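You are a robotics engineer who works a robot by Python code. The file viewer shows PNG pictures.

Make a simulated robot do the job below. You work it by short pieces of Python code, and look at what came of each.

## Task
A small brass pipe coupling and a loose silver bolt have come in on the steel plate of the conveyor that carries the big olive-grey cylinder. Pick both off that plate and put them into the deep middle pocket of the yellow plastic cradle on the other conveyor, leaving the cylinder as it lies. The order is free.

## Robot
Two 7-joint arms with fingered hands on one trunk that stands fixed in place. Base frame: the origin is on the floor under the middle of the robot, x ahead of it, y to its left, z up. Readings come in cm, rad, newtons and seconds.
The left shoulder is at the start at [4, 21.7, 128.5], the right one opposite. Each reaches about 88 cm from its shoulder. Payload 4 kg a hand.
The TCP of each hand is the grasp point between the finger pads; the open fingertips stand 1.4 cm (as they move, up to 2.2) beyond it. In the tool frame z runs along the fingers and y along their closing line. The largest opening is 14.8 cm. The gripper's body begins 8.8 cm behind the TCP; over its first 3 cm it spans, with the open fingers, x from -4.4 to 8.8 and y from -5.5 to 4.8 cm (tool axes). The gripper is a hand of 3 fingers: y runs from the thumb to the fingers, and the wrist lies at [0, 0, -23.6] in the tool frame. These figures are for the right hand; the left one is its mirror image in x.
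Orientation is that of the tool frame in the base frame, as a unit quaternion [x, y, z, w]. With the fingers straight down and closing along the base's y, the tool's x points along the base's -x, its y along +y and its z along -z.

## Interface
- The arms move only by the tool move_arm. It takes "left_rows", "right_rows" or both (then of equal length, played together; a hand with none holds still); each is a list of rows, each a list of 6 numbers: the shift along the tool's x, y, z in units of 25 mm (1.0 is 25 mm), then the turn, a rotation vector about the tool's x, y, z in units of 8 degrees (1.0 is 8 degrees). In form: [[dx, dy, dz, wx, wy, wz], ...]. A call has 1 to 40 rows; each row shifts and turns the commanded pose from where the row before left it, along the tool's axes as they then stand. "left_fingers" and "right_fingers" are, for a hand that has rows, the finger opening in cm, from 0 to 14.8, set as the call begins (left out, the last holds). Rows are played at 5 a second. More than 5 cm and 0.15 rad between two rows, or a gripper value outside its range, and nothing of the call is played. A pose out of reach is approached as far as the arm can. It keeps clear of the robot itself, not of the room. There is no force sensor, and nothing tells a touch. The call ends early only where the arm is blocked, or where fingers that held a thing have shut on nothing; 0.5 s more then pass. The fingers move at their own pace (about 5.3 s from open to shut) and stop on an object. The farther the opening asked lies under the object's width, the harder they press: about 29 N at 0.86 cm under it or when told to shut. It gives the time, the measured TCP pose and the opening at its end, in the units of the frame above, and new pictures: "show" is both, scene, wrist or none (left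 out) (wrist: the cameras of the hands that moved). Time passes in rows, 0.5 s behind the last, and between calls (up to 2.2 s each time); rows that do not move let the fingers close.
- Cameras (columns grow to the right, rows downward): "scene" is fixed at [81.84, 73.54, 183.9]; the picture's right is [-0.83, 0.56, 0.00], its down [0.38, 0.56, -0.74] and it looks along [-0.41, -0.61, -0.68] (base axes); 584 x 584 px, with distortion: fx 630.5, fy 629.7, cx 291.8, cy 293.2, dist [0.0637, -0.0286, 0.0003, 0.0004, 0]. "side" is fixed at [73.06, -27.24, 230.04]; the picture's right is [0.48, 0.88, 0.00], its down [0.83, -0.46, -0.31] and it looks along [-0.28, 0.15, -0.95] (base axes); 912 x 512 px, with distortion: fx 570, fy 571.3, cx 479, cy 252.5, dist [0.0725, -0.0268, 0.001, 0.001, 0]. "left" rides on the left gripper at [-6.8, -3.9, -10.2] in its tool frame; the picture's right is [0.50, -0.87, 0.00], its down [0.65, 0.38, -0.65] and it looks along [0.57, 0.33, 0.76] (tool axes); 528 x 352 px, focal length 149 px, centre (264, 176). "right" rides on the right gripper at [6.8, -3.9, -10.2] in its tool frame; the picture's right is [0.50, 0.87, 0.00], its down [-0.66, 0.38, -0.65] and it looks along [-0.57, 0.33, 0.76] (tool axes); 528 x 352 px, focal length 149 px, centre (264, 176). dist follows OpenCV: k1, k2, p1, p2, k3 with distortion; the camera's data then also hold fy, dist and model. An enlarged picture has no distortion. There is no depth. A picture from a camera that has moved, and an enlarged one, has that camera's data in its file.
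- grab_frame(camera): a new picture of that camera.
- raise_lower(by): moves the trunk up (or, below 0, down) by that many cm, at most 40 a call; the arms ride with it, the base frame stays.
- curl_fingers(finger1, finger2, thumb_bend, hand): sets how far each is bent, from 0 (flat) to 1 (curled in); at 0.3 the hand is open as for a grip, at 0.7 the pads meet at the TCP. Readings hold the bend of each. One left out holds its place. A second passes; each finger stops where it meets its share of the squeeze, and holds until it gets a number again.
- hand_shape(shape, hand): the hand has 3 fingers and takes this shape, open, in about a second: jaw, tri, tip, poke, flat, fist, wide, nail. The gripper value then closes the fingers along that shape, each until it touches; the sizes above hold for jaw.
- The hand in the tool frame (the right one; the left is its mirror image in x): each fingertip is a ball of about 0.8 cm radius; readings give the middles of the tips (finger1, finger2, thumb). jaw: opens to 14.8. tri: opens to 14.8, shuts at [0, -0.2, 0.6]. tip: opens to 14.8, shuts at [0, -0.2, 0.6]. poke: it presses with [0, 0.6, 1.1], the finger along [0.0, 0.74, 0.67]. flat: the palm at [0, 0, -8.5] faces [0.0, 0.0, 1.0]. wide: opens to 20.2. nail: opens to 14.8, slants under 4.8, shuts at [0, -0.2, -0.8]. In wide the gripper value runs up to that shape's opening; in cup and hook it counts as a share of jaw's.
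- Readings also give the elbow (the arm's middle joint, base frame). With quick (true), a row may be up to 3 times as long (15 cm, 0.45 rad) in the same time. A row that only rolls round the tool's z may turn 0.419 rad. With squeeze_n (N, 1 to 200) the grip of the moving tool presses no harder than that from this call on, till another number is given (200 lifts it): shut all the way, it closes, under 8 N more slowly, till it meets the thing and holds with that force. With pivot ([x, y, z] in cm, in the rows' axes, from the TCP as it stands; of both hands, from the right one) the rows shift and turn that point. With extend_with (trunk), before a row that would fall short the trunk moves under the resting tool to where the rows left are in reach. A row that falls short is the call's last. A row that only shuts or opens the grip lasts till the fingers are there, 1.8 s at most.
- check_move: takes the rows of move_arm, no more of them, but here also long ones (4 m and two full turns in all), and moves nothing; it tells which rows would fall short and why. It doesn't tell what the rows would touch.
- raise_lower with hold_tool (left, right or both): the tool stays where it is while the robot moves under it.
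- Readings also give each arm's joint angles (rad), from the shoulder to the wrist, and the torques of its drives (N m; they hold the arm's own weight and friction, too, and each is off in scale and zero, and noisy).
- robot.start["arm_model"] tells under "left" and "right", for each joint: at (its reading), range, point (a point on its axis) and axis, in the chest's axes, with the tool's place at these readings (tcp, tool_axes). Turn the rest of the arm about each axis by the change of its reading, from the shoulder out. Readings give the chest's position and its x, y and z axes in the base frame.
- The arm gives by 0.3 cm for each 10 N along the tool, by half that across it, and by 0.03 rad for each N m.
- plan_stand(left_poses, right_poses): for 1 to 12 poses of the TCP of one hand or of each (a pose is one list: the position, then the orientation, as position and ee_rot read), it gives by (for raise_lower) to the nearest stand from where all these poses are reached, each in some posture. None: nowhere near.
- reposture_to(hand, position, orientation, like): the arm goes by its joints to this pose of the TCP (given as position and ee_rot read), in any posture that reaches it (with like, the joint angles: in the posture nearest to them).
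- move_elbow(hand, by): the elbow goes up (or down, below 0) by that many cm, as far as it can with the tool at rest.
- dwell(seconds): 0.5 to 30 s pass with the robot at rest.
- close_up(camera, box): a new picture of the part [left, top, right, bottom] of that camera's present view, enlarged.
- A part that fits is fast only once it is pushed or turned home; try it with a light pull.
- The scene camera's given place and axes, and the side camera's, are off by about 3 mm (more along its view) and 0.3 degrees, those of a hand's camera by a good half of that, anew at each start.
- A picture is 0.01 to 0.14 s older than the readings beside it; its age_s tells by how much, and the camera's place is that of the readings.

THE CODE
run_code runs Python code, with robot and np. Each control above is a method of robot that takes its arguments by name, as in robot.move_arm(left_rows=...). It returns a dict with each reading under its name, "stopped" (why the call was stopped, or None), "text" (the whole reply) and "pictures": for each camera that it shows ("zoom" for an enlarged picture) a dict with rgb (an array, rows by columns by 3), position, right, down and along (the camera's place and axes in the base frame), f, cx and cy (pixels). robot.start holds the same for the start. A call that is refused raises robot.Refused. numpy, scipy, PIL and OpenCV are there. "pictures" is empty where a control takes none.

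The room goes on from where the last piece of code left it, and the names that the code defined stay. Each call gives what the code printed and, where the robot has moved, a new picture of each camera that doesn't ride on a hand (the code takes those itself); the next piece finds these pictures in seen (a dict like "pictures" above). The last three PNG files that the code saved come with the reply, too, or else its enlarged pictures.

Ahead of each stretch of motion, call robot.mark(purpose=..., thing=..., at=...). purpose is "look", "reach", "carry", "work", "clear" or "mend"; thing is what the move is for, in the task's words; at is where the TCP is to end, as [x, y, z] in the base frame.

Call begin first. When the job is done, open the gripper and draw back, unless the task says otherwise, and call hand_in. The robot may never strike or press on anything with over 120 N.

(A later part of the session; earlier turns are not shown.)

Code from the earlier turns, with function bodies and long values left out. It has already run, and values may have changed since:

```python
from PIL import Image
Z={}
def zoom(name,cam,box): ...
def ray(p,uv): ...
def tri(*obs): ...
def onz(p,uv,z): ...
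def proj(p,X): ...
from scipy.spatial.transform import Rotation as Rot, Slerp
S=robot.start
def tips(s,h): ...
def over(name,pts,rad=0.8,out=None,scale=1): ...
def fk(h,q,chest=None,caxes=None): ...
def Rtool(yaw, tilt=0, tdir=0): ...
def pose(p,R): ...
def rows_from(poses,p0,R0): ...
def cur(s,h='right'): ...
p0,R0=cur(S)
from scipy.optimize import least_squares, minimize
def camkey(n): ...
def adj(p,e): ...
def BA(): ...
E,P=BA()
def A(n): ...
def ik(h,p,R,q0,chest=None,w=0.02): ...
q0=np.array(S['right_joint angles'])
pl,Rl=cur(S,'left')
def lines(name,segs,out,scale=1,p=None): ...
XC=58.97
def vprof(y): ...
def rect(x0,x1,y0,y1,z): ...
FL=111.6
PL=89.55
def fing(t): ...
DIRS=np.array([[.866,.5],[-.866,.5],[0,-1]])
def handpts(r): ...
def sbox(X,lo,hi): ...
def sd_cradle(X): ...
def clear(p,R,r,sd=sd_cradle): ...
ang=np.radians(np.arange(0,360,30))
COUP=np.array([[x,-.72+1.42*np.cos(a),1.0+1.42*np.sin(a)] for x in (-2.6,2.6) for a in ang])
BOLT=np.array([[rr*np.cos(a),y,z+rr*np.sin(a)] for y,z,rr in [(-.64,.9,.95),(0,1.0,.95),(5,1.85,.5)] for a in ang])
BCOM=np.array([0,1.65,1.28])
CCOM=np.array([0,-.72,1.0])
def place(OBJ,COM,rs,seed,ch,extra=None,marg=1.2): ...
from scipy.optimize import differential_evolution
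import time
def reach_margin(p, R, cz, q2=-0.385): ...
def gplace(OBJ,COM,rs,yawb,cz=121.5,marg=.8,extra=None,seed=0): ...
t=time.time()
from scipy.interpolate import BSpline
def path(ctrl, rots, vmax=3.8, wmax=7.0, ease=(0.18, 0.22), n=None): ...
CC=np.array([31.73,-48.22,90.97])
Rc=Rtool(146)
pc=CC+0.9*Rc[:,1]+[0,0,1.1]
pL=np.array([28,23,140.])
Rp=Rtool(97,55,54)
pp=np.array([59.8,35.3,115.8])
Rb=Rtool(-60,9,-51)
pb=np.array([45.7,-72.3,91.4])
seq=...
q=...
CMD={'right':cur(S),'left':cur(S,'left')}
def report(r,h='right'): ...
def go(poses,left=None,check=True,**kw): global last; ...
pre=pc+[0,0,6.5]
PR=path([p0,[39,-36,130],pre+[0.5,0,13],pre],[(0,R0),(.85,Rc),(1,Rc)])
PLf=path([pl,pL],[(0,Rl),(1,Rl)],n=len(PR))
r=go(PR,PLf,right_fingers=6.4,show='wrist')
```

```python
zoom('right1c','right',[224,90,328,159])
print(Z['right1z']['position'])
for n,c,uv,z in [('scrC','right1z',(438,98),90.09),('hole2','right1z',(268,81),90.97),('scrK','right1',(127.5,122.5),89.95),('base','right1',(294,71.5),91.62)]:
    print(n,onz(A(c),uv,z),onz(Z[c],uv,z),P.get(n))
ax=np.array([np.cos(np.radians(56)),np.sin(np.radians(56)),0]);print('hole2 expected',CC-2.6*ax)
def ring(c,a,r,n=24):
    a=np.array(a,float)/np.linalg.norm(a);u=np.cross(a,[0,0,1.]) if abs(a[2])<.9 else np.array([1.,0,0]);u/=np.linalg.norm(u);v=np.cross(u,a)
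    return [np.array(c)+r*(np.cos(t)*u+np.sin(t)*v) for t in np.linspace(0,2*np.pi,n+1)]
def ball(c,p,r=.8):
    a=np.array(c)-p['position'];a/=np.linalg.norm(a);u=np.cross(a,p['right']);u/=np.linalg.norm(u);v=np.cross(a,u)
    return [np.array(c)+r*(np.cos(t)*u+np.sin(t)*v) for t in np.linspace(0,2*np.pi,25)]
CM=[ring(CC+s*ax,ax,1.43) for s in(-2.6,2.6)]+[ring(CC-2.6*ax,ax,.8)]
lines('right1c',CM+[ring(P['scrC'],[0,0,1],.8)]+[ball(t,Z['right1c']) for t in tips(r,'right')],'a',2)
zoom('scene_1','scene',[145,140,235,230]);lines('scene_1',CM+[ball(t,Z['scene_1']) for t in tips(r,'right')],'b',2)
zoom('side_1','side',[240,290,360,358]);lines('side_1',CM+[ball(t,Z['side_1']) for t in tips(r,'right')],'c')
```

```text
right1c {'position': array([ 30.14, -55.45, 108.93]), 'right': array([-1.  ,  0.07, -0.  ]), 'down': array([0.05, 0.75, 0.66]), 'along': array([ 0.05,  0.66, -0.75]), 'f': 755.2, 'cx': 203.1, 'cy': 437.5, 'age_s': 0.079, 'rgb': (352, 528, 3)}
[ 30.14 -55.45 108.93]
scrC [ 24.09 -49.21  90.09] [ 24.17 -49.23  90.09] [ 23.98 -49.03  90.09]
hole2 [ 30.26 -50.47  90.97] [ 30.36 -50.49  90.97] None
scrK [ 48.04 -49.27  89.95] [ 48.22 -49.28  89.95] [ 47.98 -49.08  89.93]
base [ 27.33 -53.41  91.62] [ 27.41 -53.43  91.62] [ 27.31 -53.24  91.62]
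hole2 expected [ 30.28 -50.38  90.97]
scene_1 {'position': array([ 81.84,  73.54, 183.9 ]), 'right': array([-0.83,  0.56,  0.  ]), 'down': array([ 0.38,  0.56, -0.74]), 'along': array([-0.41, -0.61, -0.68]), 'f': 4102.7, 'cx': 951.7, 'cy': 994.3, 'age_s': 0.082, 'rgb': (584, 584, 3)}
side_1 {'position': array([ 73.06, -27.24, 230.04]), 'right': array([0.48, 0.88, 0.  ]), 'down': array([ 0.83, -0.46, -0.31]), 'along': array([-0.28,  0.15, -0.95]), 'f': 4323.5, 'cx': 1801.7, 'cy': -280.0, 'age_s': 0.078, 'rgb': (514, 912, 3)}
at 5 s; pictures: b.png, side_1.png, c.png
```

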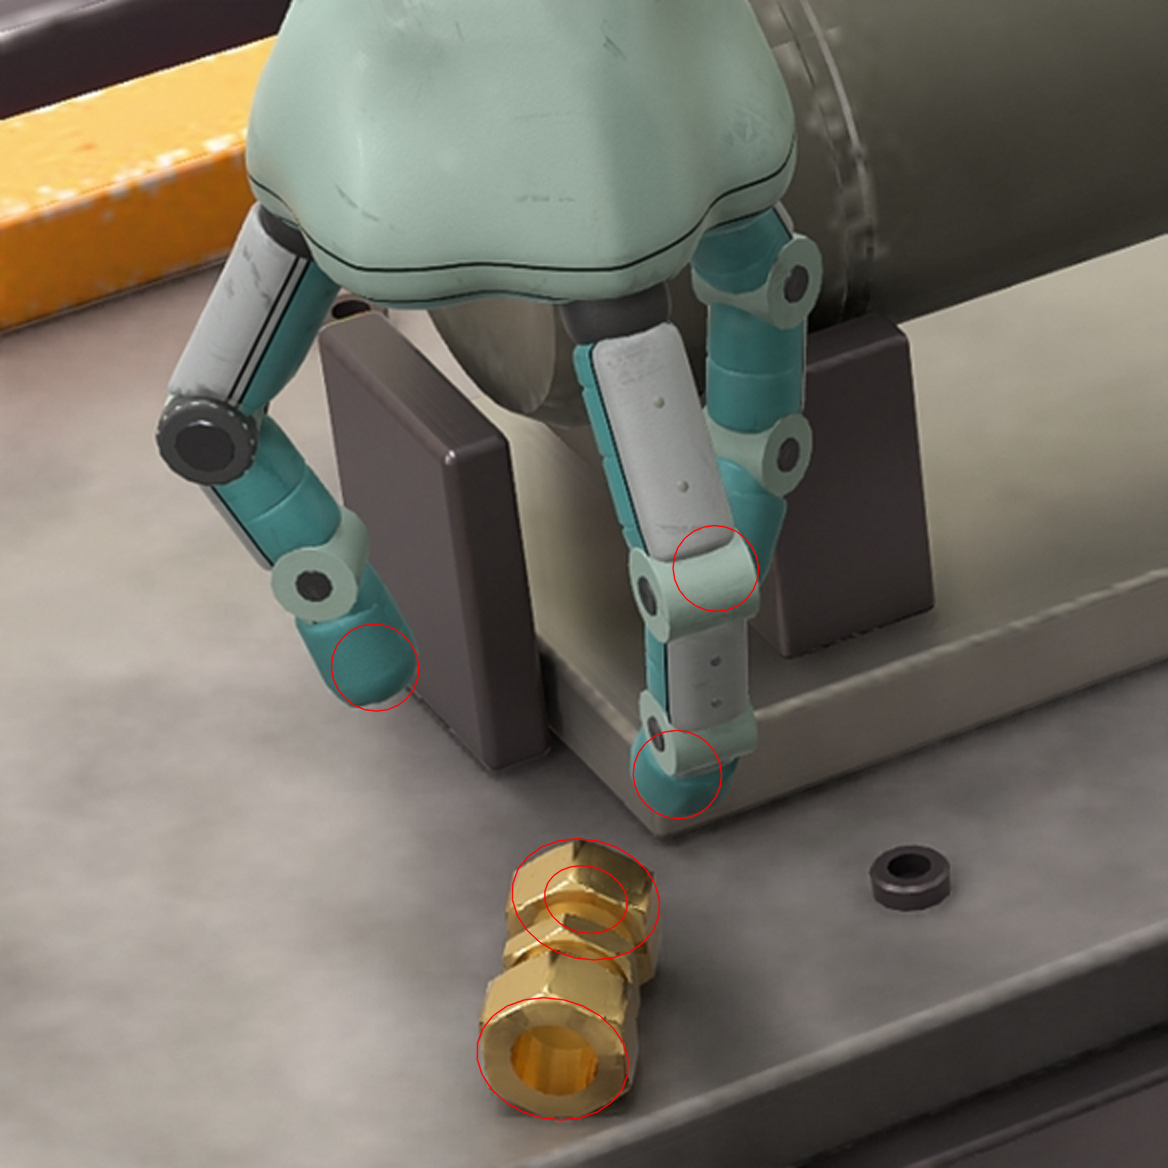

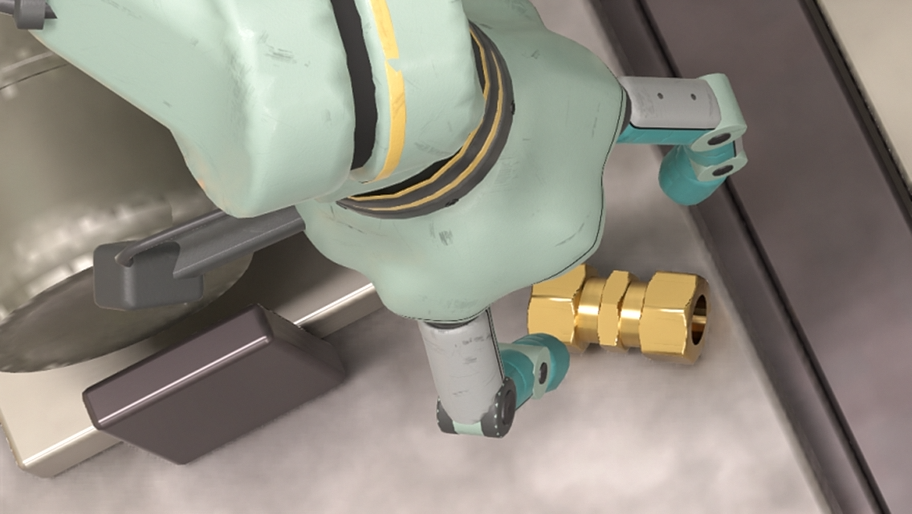

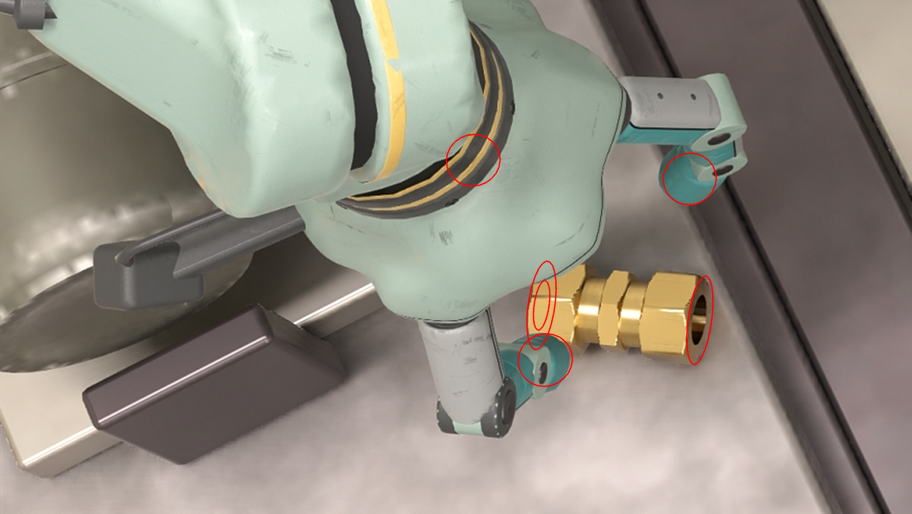

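```python
p1,R1=cur(r)
for nm,a,b in [('thumb j3',('scene_1',(313/2,585/2)),('right1z',(66,208))),('thumb j2',('scene_1',(207/2,444/2)),('right1',(295/2,318/2)))]:
    u=-R1[:,1];n=-R1[:,0];o,d=ray(A(a[0]),a[1]);X=o+d*((p1+0.95*n-o)@n)/(d@n);print(nm,R1.T@(X-p1))
for nm,a,b in [('f2 j2',(646/2,598/2),(720,138)),('f2 j3',(656/2,734/2),(724,170))]:
    X,e=tri((A('scene_1'),a),(A('side_1'),b));v=R1.T@(X-p1);print(nm,v[:2]@DIRS[1],v[2],e)
B0=np.array([3.6,-9.3]);L1=5.2;L2=3.4;L3=2.55
def fingr(rr):
    def J(v):
        a=np.array([v[0],v[0]-v[1],v[0]-v[1]-v[2]]);L=np.array([L1,L2,L3]);return np.c_[B0[0]+np.r_[0,np.cumsum(L*np.sin(a))],B0[1]+np.r_[0,np.cumsum(L*np.cos(a))]]
    o=least_squares(lambda v:np.r_[J(v)[-1]-[rr,.6],v[2]-np.interp(rr,[1,4,8.2],[-.25,-.05,.2])],[.6,.9,0]);return J(o.x)
for rr in [8.2,4,2.9,1.5]:print(rr,fingr(rr).ravel())
def handpts(r):
    out=[];lab=[]
    for k,d in enumerate(DIRS):
        J=fingr(r if np.isscalar(r) else r[k])
        for i,(ra,rb) in enumerate([(1.15,1.25),(1.25,1.05),(1.05,.82)]):
            for s in np.linspace(0,1,5):
                q=J[i]*(1-s)+J[i+1]*s;out.append([*(d*q[0]),q[1],ra*(1-s)+rb*s]);lab.append('f%d_%d'%(k,i))
    for z,rr in [(-8.5,4.6),(-10,4.9),(-11.8,4.7),(-13.6,4.4),(-16,3.6),(-19,4.6),(-22,5.5),(-25,5.5)]:
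        for a in np.radians(np.arange(0,360,15)):out.append([rr*np.cos(a),rr*np.sin(a),z,0]);lab.append('body%g'%z)
    for rr,z,rad in [(8.8,-11.5,1.9),(7,-11.6,.7),(5.7,-11.6,.7)]:out.append([.866*rr,-.5*rr,z,rad]);lab.append('cam')
    return np.array(out),np.array(lab)
COUP=np.array([[x,-.72+1.42*np.cos(a),.35+1.42*np.sin(a)] for x in (-2.6,2.6) for a in ang]);CCOM=np.array([0,-.72,.35])
for yb in [(78,100),(100,130),(200,280)]:gplace(COUP,CCOM,[2.9,3.6],yb,cz=128.5)
```

```text
thumb j3 [-0.95 -4.69 -1.86]
thumb j2 [-0.95 -6.19 -4.86]
f2 j2 5.9846702356902535 -4.5623590860072305 [0.02, 0.02]
f2 j3 5.2885515707158355 -1.2542032839506068 [0.01, 0.01]
8.2 [ 3.6  -9.3   6.71 -5.13  7.84 -1.92  8.2   0.6 ]
4 [ 3.6  -9.3   6.33 -4.87  4.93 -1.77  4.    0.6 ]
2.9 [ 3.6  -9.3   5.79 -4.59  3.98 -1.71  2.9   0.6 ]
1.5 [ 3.6  -9.3   4.87 -4.26  2.68 -1.66  1.5   0.6 ]
[ 58.78  33.3  115.66  99.06  44.29  55.9 ] com [ 59.11  32.91 115.04] low 112.56 0.8 f2_1 112.58 f2_2 reach 0.01
[ 59.24  35.59 115.32 100.11  51.88  62.38] com [ 59.59  35.31 114.65] low 112.2 0.8 body-10 111.89 f2_2 reach 0.01
[ 60.18  36.03 115.29 220.4   55.29  60.31] com [ 60.73  36.49 115.65] low 113.56 0.88 body-10 111.86 f0_2 reach 0.02
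at 5 s; pictures: none, as the robot has not moved
```

```python
CC=np.array([31.73,-48.31,90.93]);pc=CC+0.85*Rc[:,1];pc[2]=91.27
CMD['right']=cur(r)
robot.mark(purpose='reach',thing='brass pipe coupling',at=[float(x) for x in pc])
r=go(path([p1,pc+[0,0,3.5],pc],[(0,R1),(1,Rc)],vmax=1.8,ease=(.25,.45)))
err=cur(r)[0]-pc
if np.linalg.norm(err)<.3:
    r=robot.move_arm(right_rows=[[0]*6]*2,right_fingers=2.6,squeeze_n=16,show='wrist');last=r;report(r)
zoom('right2','right',[184,110,344,217]);zoom('scene_2','scene',[145,155,235,245])
```

```text
stopped None t 6.8
  position [31.15, -48.02, 91.49]
  ee_rot [-0.466, 0.885, -0.003, -0.002]
  finger_gap 6.34
  bend [0.53, 0.53, 0.53]
  fingertips [[3.4, 1.96, 0.61], [-3.41, 1.98, 0.65], [0.02, -4.02, 0.56]]
  joint angles [1.866, 1.536, -2.342, 2.035, -2.178, 1.354, 0.764]
  joint torques [4.16, -5.43, 7.17, 0.36, -0.03, -0.08, -0.28]
  elbow [7.92, -57.85, 127.21]
  chest [0.36, -0.09, 128.18] tips [[27.61, -49.72, 90.89], [31.45, -44.09, 90.81], [34.45, -50.32, 90.94]]
  err [ 0.12 -0.19  0.22] [-0.41  0.04 -0.46]
right2 {'position': array([ 30.56, -55.59, 101.76]), 'right': array([-1.  ,  0.08,  0.  ]), 'down': array([0.06, 0.76, 0.65]), 'along': array([ 0.05,  0.65, -0.76]), 'f': 489.4, 'cx': 264.0, 'cy': 217.1, 'age_s': 0.066, 'rgb': (352, 528, 3)}
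scene_2 {'position': array([ 81.84,  73.54, 183.9 ]), 'right': array([-0.83,  0.56,  0.  ]), 'down': array([ 0.38,  0.56, -0.74]), 'along': array([-0.41, -0.61, -0.68]), 'f': 4099.0, 'cx': 951.6, 'cy': 896.8, 'age_s': 0.069, 'rgb': (584, 584, 3)}
at 7 s; pictures: scene, side, right2.png, scene_2.png
```

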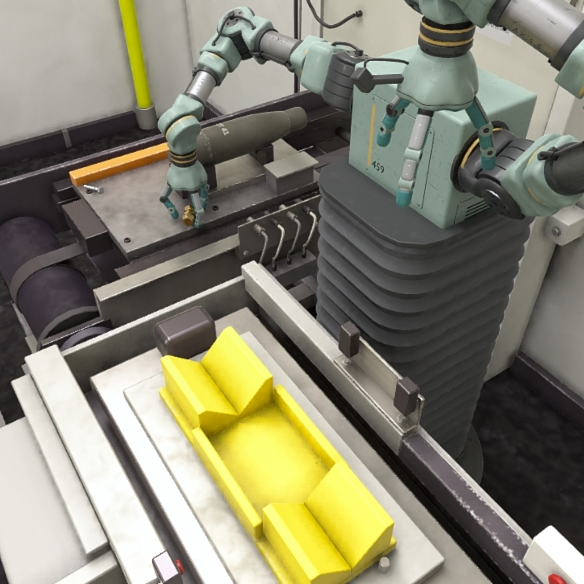

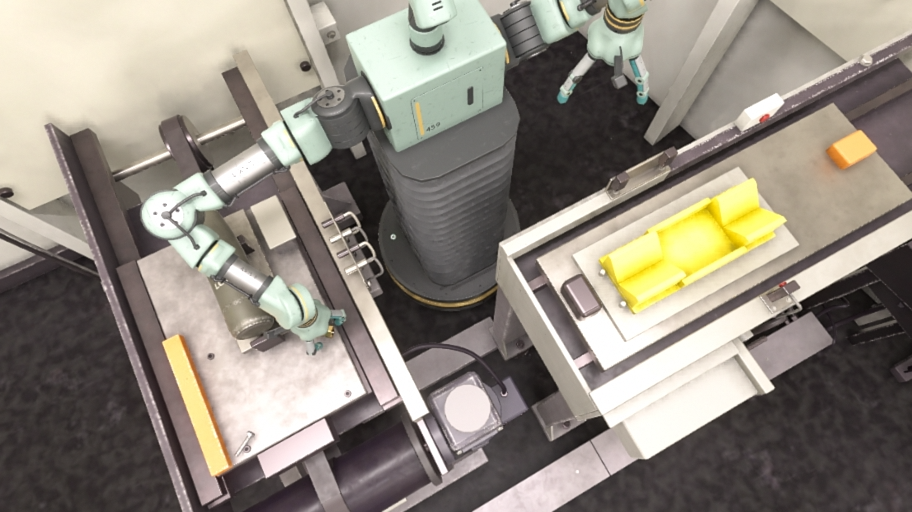

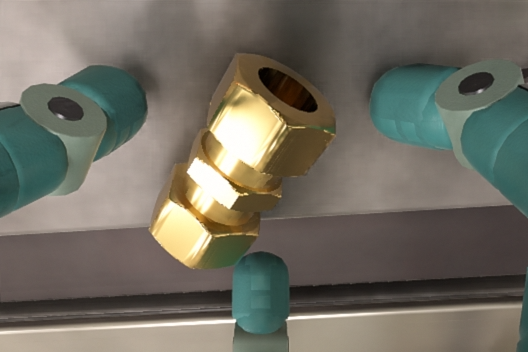

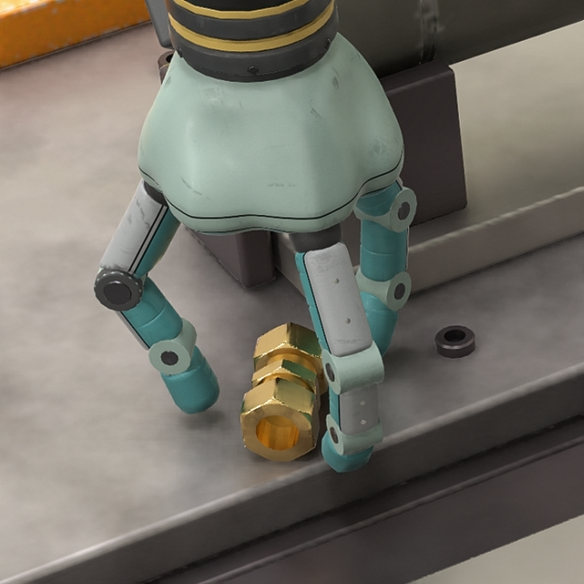

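```python
p2,R2=cur(r)
h=onz(A('right2'),(288,91),90.93);print('near hole',h,R2.T@(h-p2),'centre',R2.T@(CC-p2))
CMD['right']=(p2,R2)
tgt=p2+[-.15,.16,-.2]
r=go([((p2+tgt)/2,R2),(tgt,R2)]+[(tgt,R2)]*6,right_fingers=2.6,squeeze_n=16)
print(r['text'])
zoom('right3','right',[184,110,344,217]);zoom('scene_3','scene',[145,155,235,245])
```

```text
near hole [ 30.31 -50.27  90.93] [ 2.33 -0.58  0.58] centre [-0.09 -0.64  0.56]
stopped None t 8.7
  position [30.97, -47.88, 91.31]
  ee_rot [-0.466, 0.885, -0.003, -0.002]
  finger_gap 2.53
  bend [0.64, 0.63, 0.63]
  fingertips [[1.86, 0.95, 0.6], [-1.74, 1.13, 0.65], [0.02, -2.15, 0.56]]
  joint angles [1.859, 1.536, -2.344, 2.039, -2.183, 1.346, 0.773]
  joint torques [5.03, -4.68, 7.02, 0.75, -0.05, 0.01, -0.21]
  elbow [7.92, -57.85, 127.21]
  chest [0.36, -0.09, 128.19] tips [[29.13, -48.88, 90.72], [31.02, -45.81, 90.65], [32.73, -49.12, 90.76]]
  err [-0.03 -0.02  0.02] [0. 0. 0.]
time_s: 8.7
left_position: [27.84, 23.2, 140.22]
left_ee_rot: [-0.001, 1.0, 0.0, -0.001]
left_finger_gap: 14.79
left_shape: jaw
left_bend: [0.3, 0.3, 0.3]
left_fingertips: [[-7.01, 4.13, 0.59], [7.12, 4.14, 0.56], [0.03, -8.17, 0.57]]
left_joint angles: [2.62, 0.827, -1.658, 1.915, -1.634, 2.519, -1.326]
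left_joint torques: [8.9, -5.12, 4.62, -5.36, 0.05, -0.03, 0.05]
left_elbow: [17.67, 46.48, 151.75]
right_position: [30.97, -47.88, 91.31]
right_ee_rot: [-0.466, 0.885, -0.003, -0.002]
right_finger_gap: 2.53
right_shape: jaw
right_bend: [0.64, 0.63, 0.63]
right_fingertips: [[1.86, 0.95, 0.6], [-1.74, 1.13, 0.65], [0.02, -2.15, 0.56]]
right_joint angles: [1.859, 1.536, -2.344, 2.039, -2.183, 1.346, 0.773]
right_joint torques: [5.03, -4.68, 7.02, 0.75, -0.05, 0.01, -0.21]
right_elbow: [7.92, -57.85, 127.21]
right joints allow a turn about the tool's z of: [2.094, -3.665]
trunk travel left (down, up): [-45.3, 5.3]
chest position: [0.36, -0.09, 128.19]
chest axes: [[1.0, 0.0, -0.0026], [0.0, 1.0, 0.0009], [0.0026, -0.0009, 1.0]]
right3 {'position': array([ 30.35, -55.51, 101.5 ]), 'right': array([-1.  ,  0.08, -0.  ]), 'down': array([0.06, 0.76, 0.65]), 'along': array([ 0.05,  0.65, -0.76]), 'f': 489.4, 'cx': 264.0, 'cy': 217.1, 'age_s': 0.069, 'rgb': (352, 528, 3)}
scene_3 {'position': array([ 81.84,  73.54, 183.9 ]), 'right': array([-0.83,  0.56,  0.  ]), 'down': array([ 0.38,  0.56, -0.74]), 'along': array([-0.41, -0.61, -0.68]), 'f': 4099.0, 'cx': 951.6, 'cy': 896.8, 'age_s': 0.072, 'rgb': (584, 584, 3)}
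at 9 s; pictures: scene, side, right3.png, scene_3.png
```

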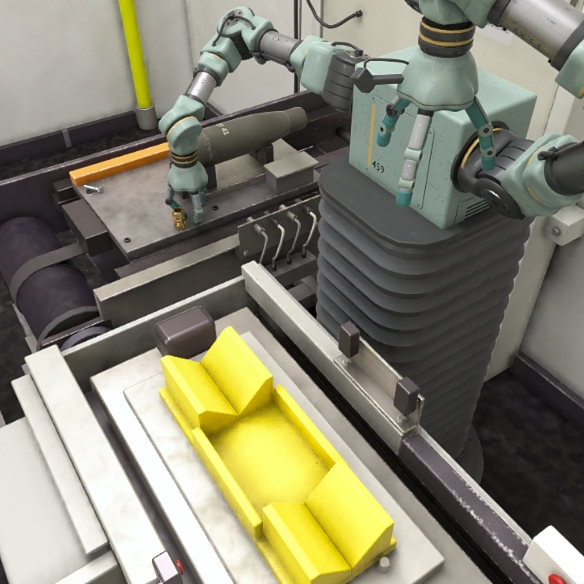

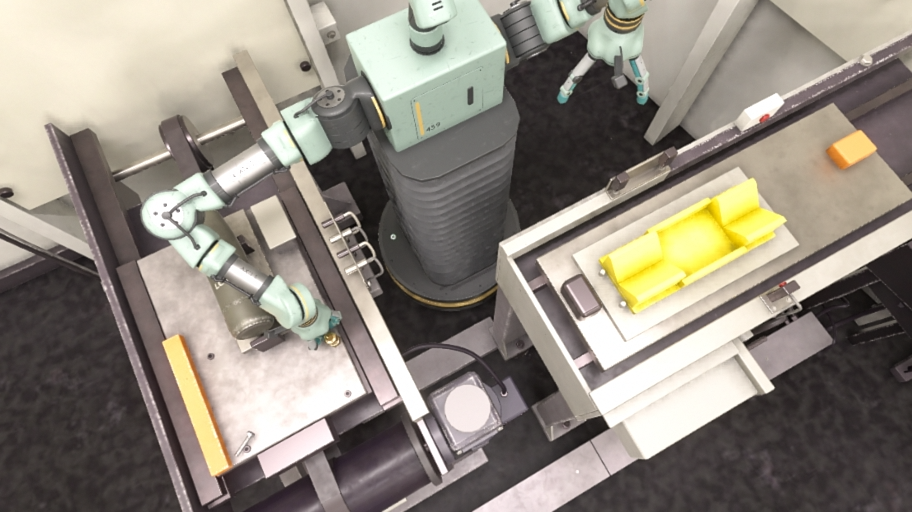

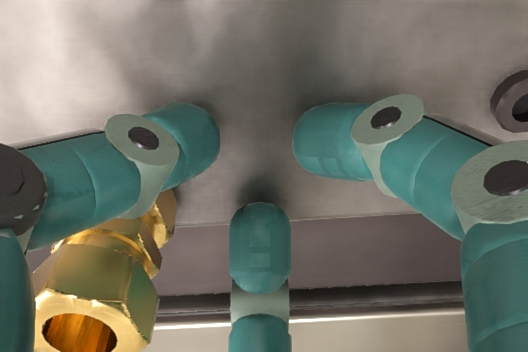

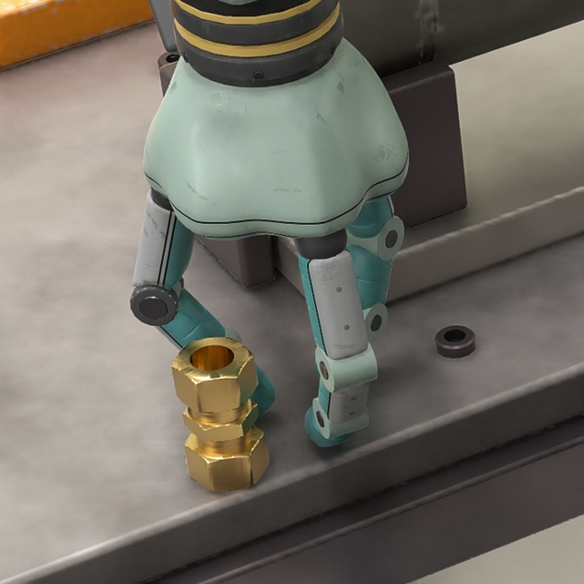

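```python
zoom('side_3','side',[290,315,370,360]);zoom('scene_3b','scene',[160,192,210,242]);zoom('right3b','right',[165,150,277,225])
```

```text
side_3 {'position': array([ 73.06, -27.24, 230.04]), 'right': array([0.48, 0.88, 0.  ]), 'down': array([ 0.83, -0.46, -0.31]), 'along': array([-0.28,  0.15, -0.95]), 'f': 6528.7, 'cx': 2151.4, 'cy': -708.3, 'age_s': 0.068, 'rgb': (514, 912, 3)}
scene_3b {'position': array([ 81.84,  73.54, 183.9 ]), 'right': array([-0.83,  0.56,  0.  ]), 'down': array([ 0.38,  0.56, -0.74]), 'along': array([-0.41, -0.61, -0.68]), 'f': 7367.6, 'cx': 1536.9, 'cy': 1181.1, 'age_s': 0.072, 'rgb': (584, 584, 3)}
right3b {'position': array([ 30.35, -55.51, 101.5 ]), 'right': array([-1.  ,  0.08, -0.  ]), 'down': array([0.06, 0.76, 0.65]), 'along': array([ 0.05,  0.65, -0.76]), 'f': 698.2, 'cx': 465.8, 'cy': 122.0, 'age_s': 0.069, 'rgb': (352, 528, 3)}
at 9 s; pictures: side_3.png, scene_3b.png, right3b.png
```

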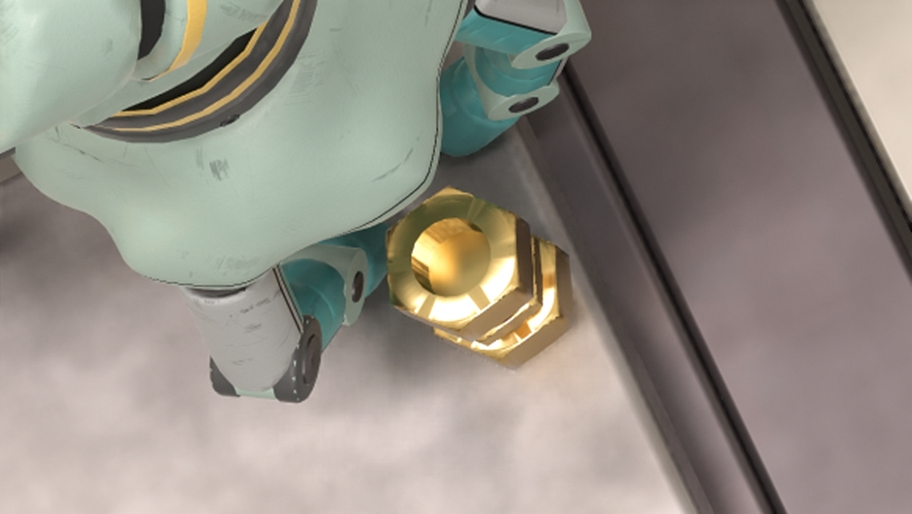

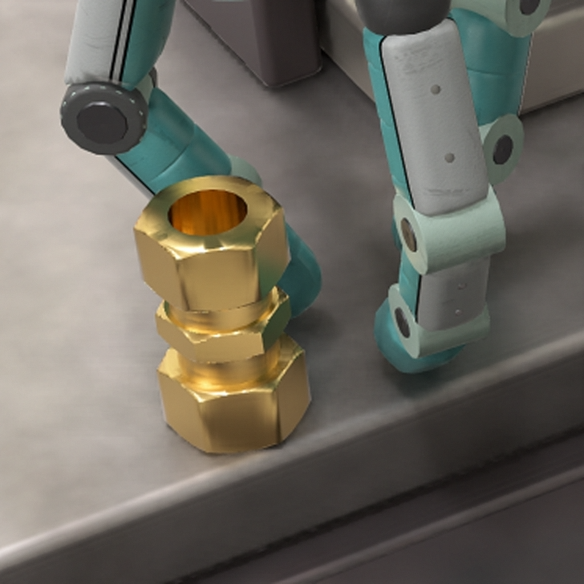

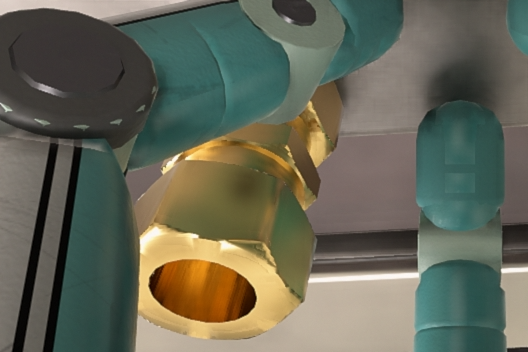

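```python
top,e=tri((A('side_3'),(451,257)),(A('scene_3b'),(208,213)),(A('right3b'),(203,291)));print(top,e)
print(tri((A('side_3'),(451,257)),(A('scene_3b'),(208,213))),tri((A('side_3'),(451,257)),(A('right3b'),(203,291))))
p3,R3=cur(r);print('tool',R3.T@(top-p3))
for uv in [(447,187),(516,217),(521,288),(459,331),(392,303),(386,231)]:
    v=onz(A('side_3'),uv,top[2]-.2)-onz(A('side_3'),(451,257),top[2]);print(v,np.hypot(*v[:2]).round(2),np.degrees(np.arctan2(v[1],v[0])).round())
for uv in [(513,369),(574,324),(569,253)]:
    print('bottom',onz(A('side_3'),uv,PL+.2)-top)
print('edge',onz(A('side_3'),(640,400),PL))
CM=[ring([top[0],top[1],z],[0,0,1],1.43) for z in (top[2],PL)]
lines('scene_3b',CM+[ball(t,Z['scene_3b']) for t in tips(r,'right')],'a')
lines('right3b',CM+[ball(t,Z['right3b']) for t in tips(r,'right')],'b',2)
lines('right3',CM+[ball(t,Z['right3']) for t in tips(r,'right')],'c',2)
```

```text
[ 35.07 -46.7   94.78] [0.02, 0.04, 0.03]
(array([ 35.04, -46.72,  94.72]), [0.01, 0.01]) (array([ 35.08, -46.72,  94.81]), [0.01, 0.01])
tool [-3.27 -2.72 -3.48]
[-1.45  0.5  -0.2 ] 1.53 161.0
[-0.18  1.5  -0.2 ] 1.51 97.0
[ 1.24  0.99 -0.2 ] 1.58 39.0
[ 1.44 -0.51 -0.2 ] 1.53 -20.0
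[ 0.24 -1.5  -0.2 ] 1.52 -81.0
[-1.21 -1.   -0.2 ] 1.57 -140.0
bottom [ 1.44 -0.56 -5.03]
bottom [ 1.18  0.99 -5.03]
bottom [-0.27  1.53 -5.03]
edge [ 38.37 -45.17  89.55]
at 9 s; pictures: a.png, b.png, c.png
```

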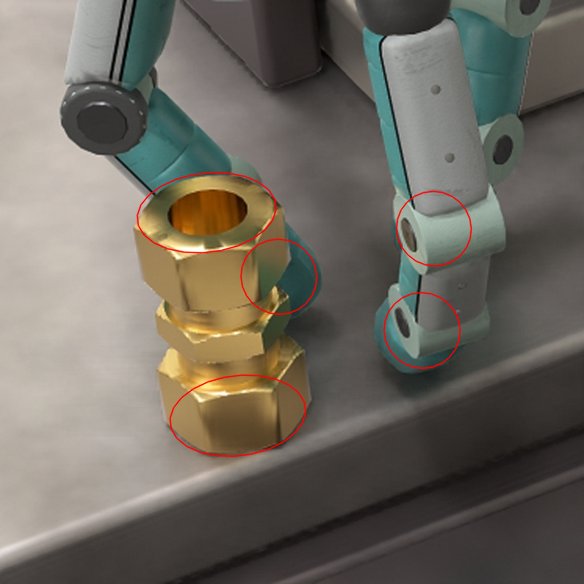

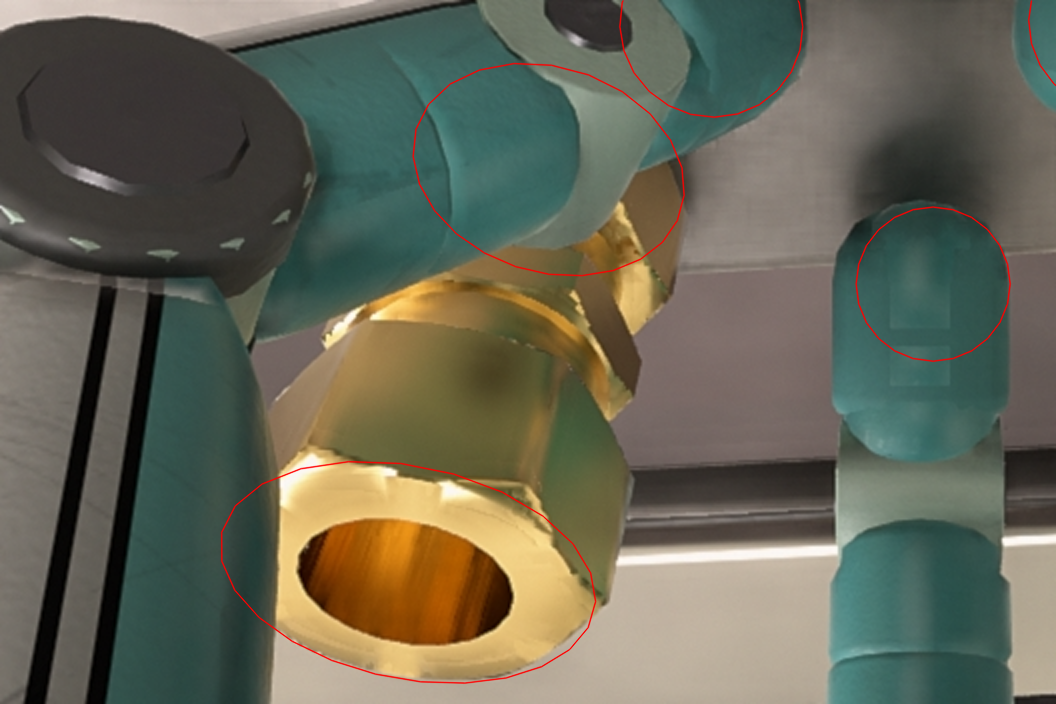

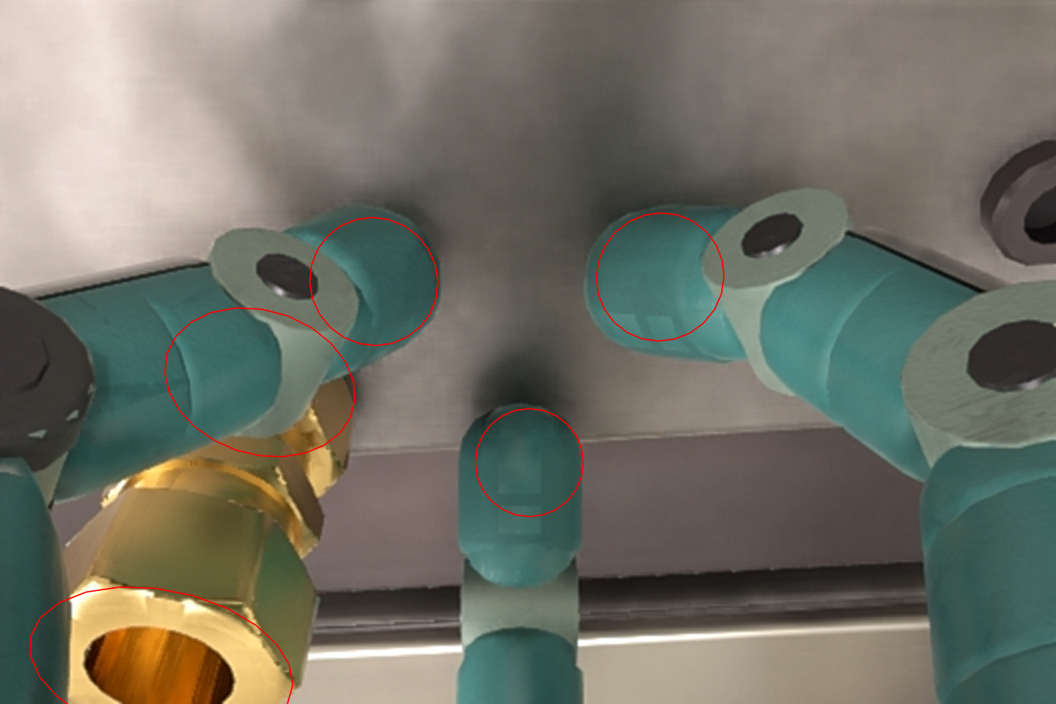

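```python
TOP=np.array([35.06,-46.71,94.77]);Rc2=Rtool(129);pc2=np.r_[TOP[:2],94.4]
def sd_c(X):
    d=np.c_[np.linalg.norm(X[:,:2]-TOP[:2],axis=1)-1.55,X[:,2]-TOP[2]];return np.linalg.norm(np.maximum(d,0),axis=1)+np.minimum(d.max(1),0)
PR=path([p3,p3+[-.4,-.5,3.5],p3+[0,0,6],pc2+[-.6,-.2,3.4],pc2],[(0,R3),(.35,R3),(.9,Rc2),(1,Rc2)],vmax=1.15,ease=(.15,.3))
rr=np.minimum(2.07+.28*np.arange(1,len(PR)+1),3.6)
cl=[clear(p,R,x,sd_c)[0] for (p,R),x in zip(PR,rr)];print(len(PR),np.array(cl))
if min(cl)>.4:
    CMD['right']=(p3,R3)
    robot.mark(purpose='mend',thing='brass pipe coupling',at=[float(x) for x in pc2])
    r=go(PR,right_fingers=5.6)
    zoom('right4','right',[184,110,344,217]);zoom('scene_4','scene',[135,150,225,240])
```

```text
13 [0.83 1.01 1.18 1.26 1.31 1.49 1.64 1.56 1.22 1.05 1.14 1.2  1.23]
stopped None t 11.9
  position [34.98, -46.66, 94.29]
  ee_rot [-0.336, 0.942, 0.0, -0.001]
  finger_gap 5.54
  bend [0.55, 0.55, 0.55]
  fingertips [[3.18, 1.79, 0.65], [-3.08, 1.75, 0.55], [0.02, -3.63, 0.55]]
  joint angles [1.834, 1.445, -2.218, 1.984, -2.11, 1.428, 1.03]
  joint torques [6.19, -4.89, 7.05, 0.28, -0.11, -0.05, -0.13]
  elbow [11.16, -57.61, 128.31]
  chest [0.38, -0.08, 128.19] tips [[31.38, -47.29, 93.65], [36.26, -43.36, 93.74], [37.26, -49.48, 93.74]]
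  err [-0.08  0.05 -0.11] [-0.04  0.11  0.26]
right4 {'position': array([ 32.42, -53.92, 104.57]), 'right': array([-0.94,  0.35,  0.  ]), 'down': array([0.27, 0.71, 0.65]), 'along': array([ 0.23,  0.61, -0.76]), 'f': 489.4, 'cx': 264.0, 'cy': 217.1, 'age_s': 0.091, 'rgb': (352, 528, 3)}
scene_4 {'position': array([ 81.84,  73.54, 183.9 ]), 'right': array([-0.83,  0.56,  0.  ]), 'down': array([ 0.38,  0.56, -0.74]), 'along': array([-0.41, -0.61, -0.68]), 'f': 4099.0, 'cx': 1016.1, 'cy': 928.7, 'age_s': 0.061, 'rgb': (584, 584, 3)}
at 12 s; pictures: scene, side, right4.png, scene_4.png
```

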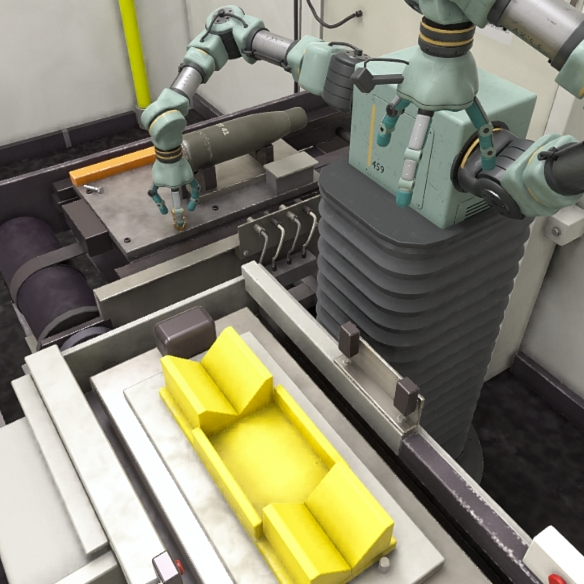

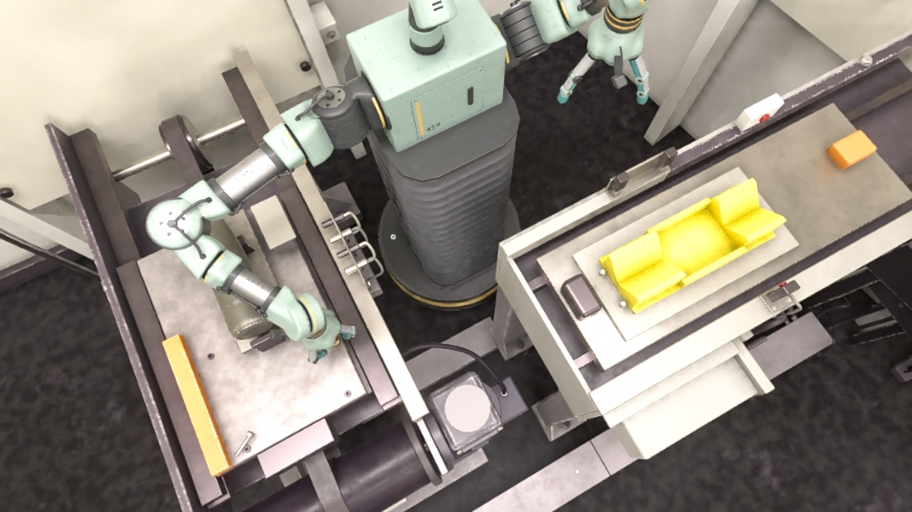

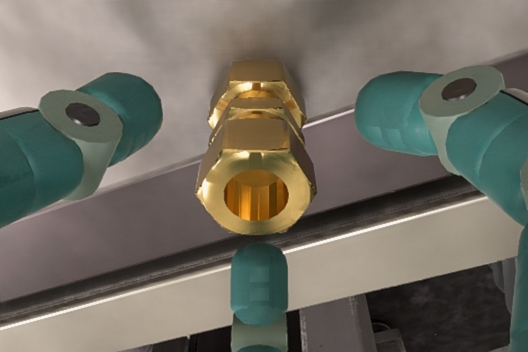

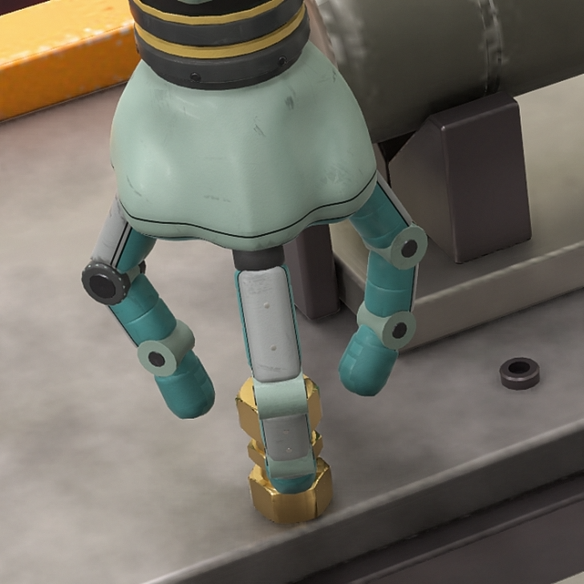

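```python
p4,R4=cur(r);CMD['right']=(p4,R4)
tgt=p4+[.08,-.05,0]
robot.mark(purpose='reach',thing='brass pipe coupling',at=[float(x) for x in tgt])
r=go([(tgt,R4)]*9,right_fingers=2.0,squeeze_n=7)
zoom('right5','right',[184,110,344,217]);zoom('scene_5','scene',[135,150,225,240])
```

```text
stopped None t 14.2
  position [35.04, -46.67, 94.33]
  ee_rot [-0.336, 0.942, 0.0, -0.001]
  finger_gap 2.86
  bend [0.63, 0.63, 0.62]
  fingertips [[1.89, 1.08, 0.56], [-1.81, 1.09, 0.57], [0.0, -2.12, 0.51]]
  joint angles [1.834, 1.443, -2.217, 1.981, -2.108, 1.426, 1.026]
  joint torques [6.57, -4.4, 7.39, 0.39, -0.1, 0.07, -0.18]
  elbow [11.16, -57.61, 128.31]
  chest [0.39, -0.09, 128.19] tips [[32.89, -47.03, 93.77], [35.75, -44.68, 93.76], [36.38, -48.31, 93.82]]
  err [-0.02  0.04  0.04] [0. 0. 0.]
right5 {'position': array([ 32.45, -54.03, 104.6 ]), 'right': array([-0.94,  0.35,  0.  ]), 'down': array([0.27, 0.71, 0.65]), 'along': array([ 0.23,  0.61, -0.76]), 'f': 489.4, 'cx': 264.0, 'cy': 217.1, 'age_s': 0.079, 'rgb': (352, 528, 3)}
scene_5 {'position': array([ 81.84,  73.54, 183.9 ]), 'right': array([-0.83,  0.56,  0.  ]), 'down': array([ 0.38,  0.56, -0.74]), 'along': array([-0.41, -0.61, -0.68]), 'f': 4099.0, 'cx': 1016.1, 'cy': 928.7, 'age_s': 0.082, 'rgb': (584, 584, 3)}
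at 14 s; pictures: scene, side, right5.png, scene_5.png
```

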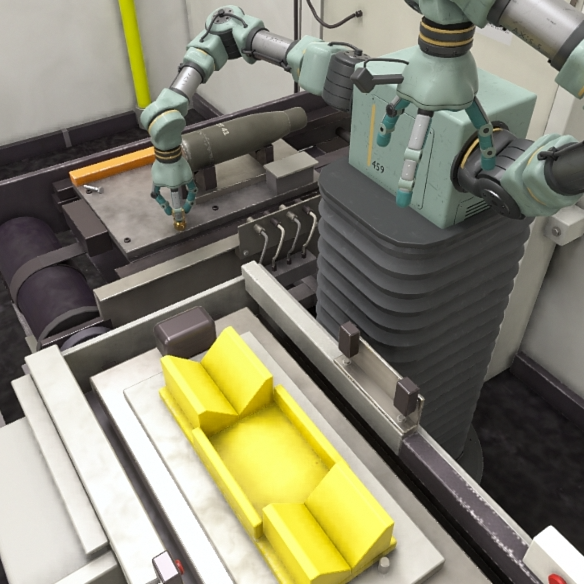

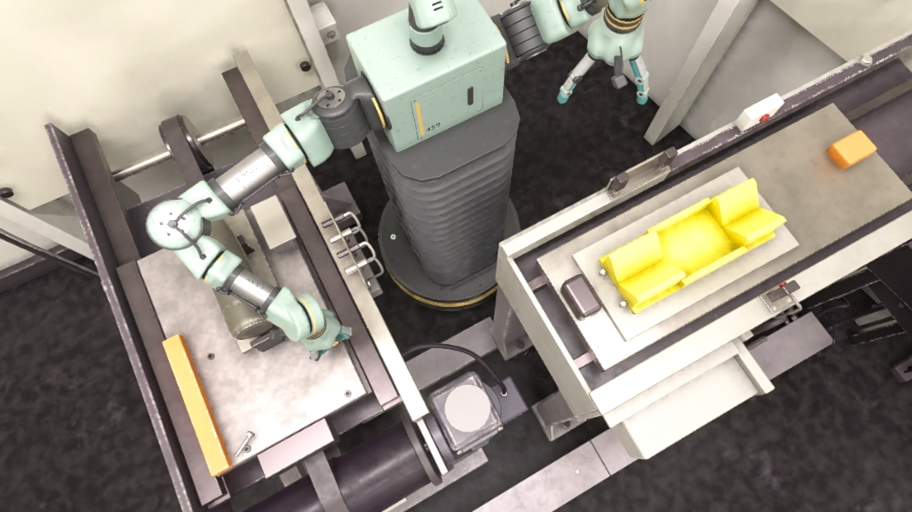

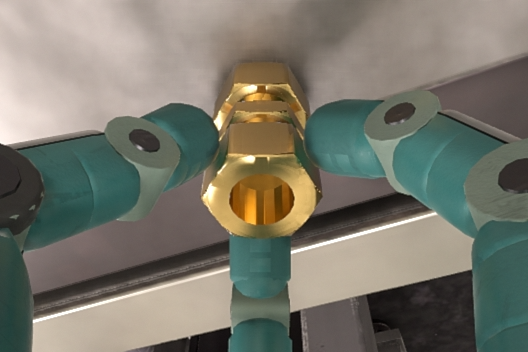

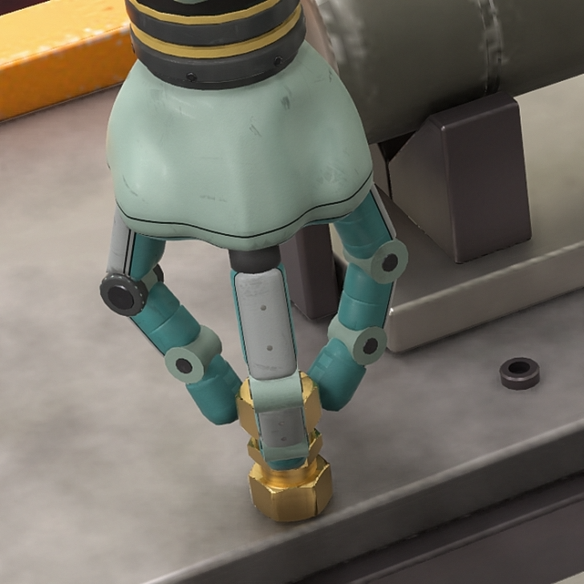

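```python
COUP=np.array([[1.45*np.cos(a),1.45*np.sin(a),z] for z in (-.44,4.78) for a in ang]);CCOM=np.array([0,0,2.17])
def boltpts(k):
    d=np.r_[-DIRS[k],0];n=np.cross(d,[0,0,1.])
    return np.array([n*rr*np.cos(a)+d*y+[0,0,z+rr*np.sin(a)] for y,z,rr in [(-.64,.7,.95),(0,.8,.95),(5,1.9,.5)] for a in ang]),d*1.65+[0,0,1.15]
sd0=sd_cradle
def sd_seg(X,a,b,rad):
    a=np.array(a);b=np.array(b);t=np.clip((X-a)@(b-a)/((b-a)@(b-a)),0,1);return np.linalg.norm(X-a-t[:,None]*(b-a),axis=1)-rad
t=time.time()
res={}
for nm,ex in [('farleft',lambda c:min(57.3-c[0],c[1]-37.3)),('nearright',lambda c:min(c[0]-62.3,31-c[1]))]:
    sd_cradle=sd0
    print(nm);v=gplace(COUP,CCOM,[2.15,3.1],(95,260),cz=128.3,marg=1.2,extra=ex);res[nm]=v
    R=Rtool(*v[3:]);O=v[:3]+COUP@R.T;c=O[O[:,2].argmin()];d=np.r_[R[:2,2]/np.linalg.norm(R[:2,2]),0]
    a=np.r_[c[:2],FL+1.45]-1.0*d;b=a-3.2*d;print(' lies',a,b)
    sd_cradle=lambda X:np.minimum(sd0(X),sd_seg(X,a,b,1.3))
    for k,yb in [(0,(80,130)),(1,(170,260))]:
        gplace(*boltpts(k),[1.5,2.2],yb,cz=128.3)
sd_cradle=sd0
print(time.time()-t)
```

```text
farleft
[ 56.52  36.23 116.44 208.45  49.4   62.88] com [ 57.27  37.69 115.02] low 112.23 1.2 f0_0 113.1 f0_2 reach 0.0
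 lies [ 57.19  37.78 113.05] [ 55.73  34.93 113.05]
[ 58.18  31.36 115.02 107.96  38.23  62.67] com [ 60.08  31.56 114.38] low 113.43 0.8 f0_1 112.77 f2_2 reach 0.07
[ 58.28  31.35 114.99 226.94  38.04  60.9 ] com [ 60.18  31.51 114.36] low 113.4 0.81 f0_1 112.75 f0_2 reach 0.0
nearright
[ 61.89  28.07 118.53 166.55  48.67  82.59] com [ 62.1   29.69 117.1 ] low 114.29 1.2 cam 115.43 f0_2 reach 0.0
 lies [ 61.95  29.72 113.05] [ 61.54  26.54 113.05]
[ 58.05  31.3  115.09 109.19  37.78  63.87] com [ 59.94  31.54 114.45] low 113.51 0.8 f0_1 112.85 f2_2 reach 0.01
[ 57.77  36.96 114.73 196.76  54.03  65.9 ] com [ 59.45  36.88 113.62] low 111.81 0.8 body-10 111.8 f0_0 reach 0.01
31.870686531066895
at 14 s; pictures: none, as the robot has not moved
```

```python
Rp=Rtool(205,52,66);pp=np.array([56.2,36.7,116.0]);pp[2]+=FL+.12-(pp+COUP@Rp.T)[:,2].min()
print(pp,clear(pp,Rp,2.15),clear(pp,Rp,3.0),reach_margin(pp,Rp,128.3),sd_cradle(pp+COUP@Rp.T).min())
p5,R5=cur(r);CMD['right']=(p5,R5)
robot.mark(purpose='carry',thing='brass pipe coupling',at=[float(x) for x in pp])
r=go([(p5+[0.15*z,0,z],R5) for z in (.1,.5,1.2,2.1,3.0)],squeeze_n=11)
zoom('right6','right',[184,110,344,217]);zoom('scene_6','scene',[135,150,225,240])
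```

```text
[ 56.2   36.7  115.78] (np.float64(0.46), np.str_('f0_0'), np.float64(112.99), np.str_('f0_2')) (np.float64(0.41), np.str_('f0_0'), np.float64(112.36), np.str_('f0_2')) 0.4286230721580431 0.07881645081858579
stopped None t 15.7
  position [35.59, -46.61, 97.38]
  ee_rot [-0.336, 0.942, 0.0, -0.001]
  finger_gap 2.67
  bend [0.64, 0.65, 0.63]
  fingertips [[1.63, 1.02, 0.44], [-1.54, 0.89, 0.49], [0.02, -1.86, 0.48]]
  joint angles [1.894, 1.459, -2.173, 1.993, -2.11, 1.546, 0.965]
  joint torques [7.31, -5.95, 7.6, -0.02, 0.01, 0.13, -0.27]
  elbow [10.88, -57.67, 128.68]
  chest [0.39, -0.09, 128.19] tips [[33.68, -46.85, 96.94], [36.22, -44.95, 96.89], [36.75, -48.06, 96.9]]
  err [0.1  0.06 0.05] [0. 0. 0.]
right6 {'position': array([ 32.82, -54.05, 107.47]), 'right': array([-0.94,  0.35,  0.  ]), 'down': array([0.27, 0.71, 0.66]), 'along': array([ 0.23,  0.61, -0.75]), 'f': 489.4, 'cx': 264.0, 'cy': 217.1, 'age_s': 0.081, 'rgb': (352, 528, 3)}
scene_6 {'position': array([ 81.84,  73.54, 183.9 ]), 'right': array([-0.83,  0.56,  0.  ]), 'down': array([ 0.38,  0.56, -0.74]), 'along': array([-0.41, -0.61, -0.68]), 'f': 4099.0, 'cx': 1016.1, 'cy': 928.7, 'age_s': 0.085, 'rgb': (584, 584, 3)}
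at 16 s; pictures: scene, side, right6.png, scene_6.png
```

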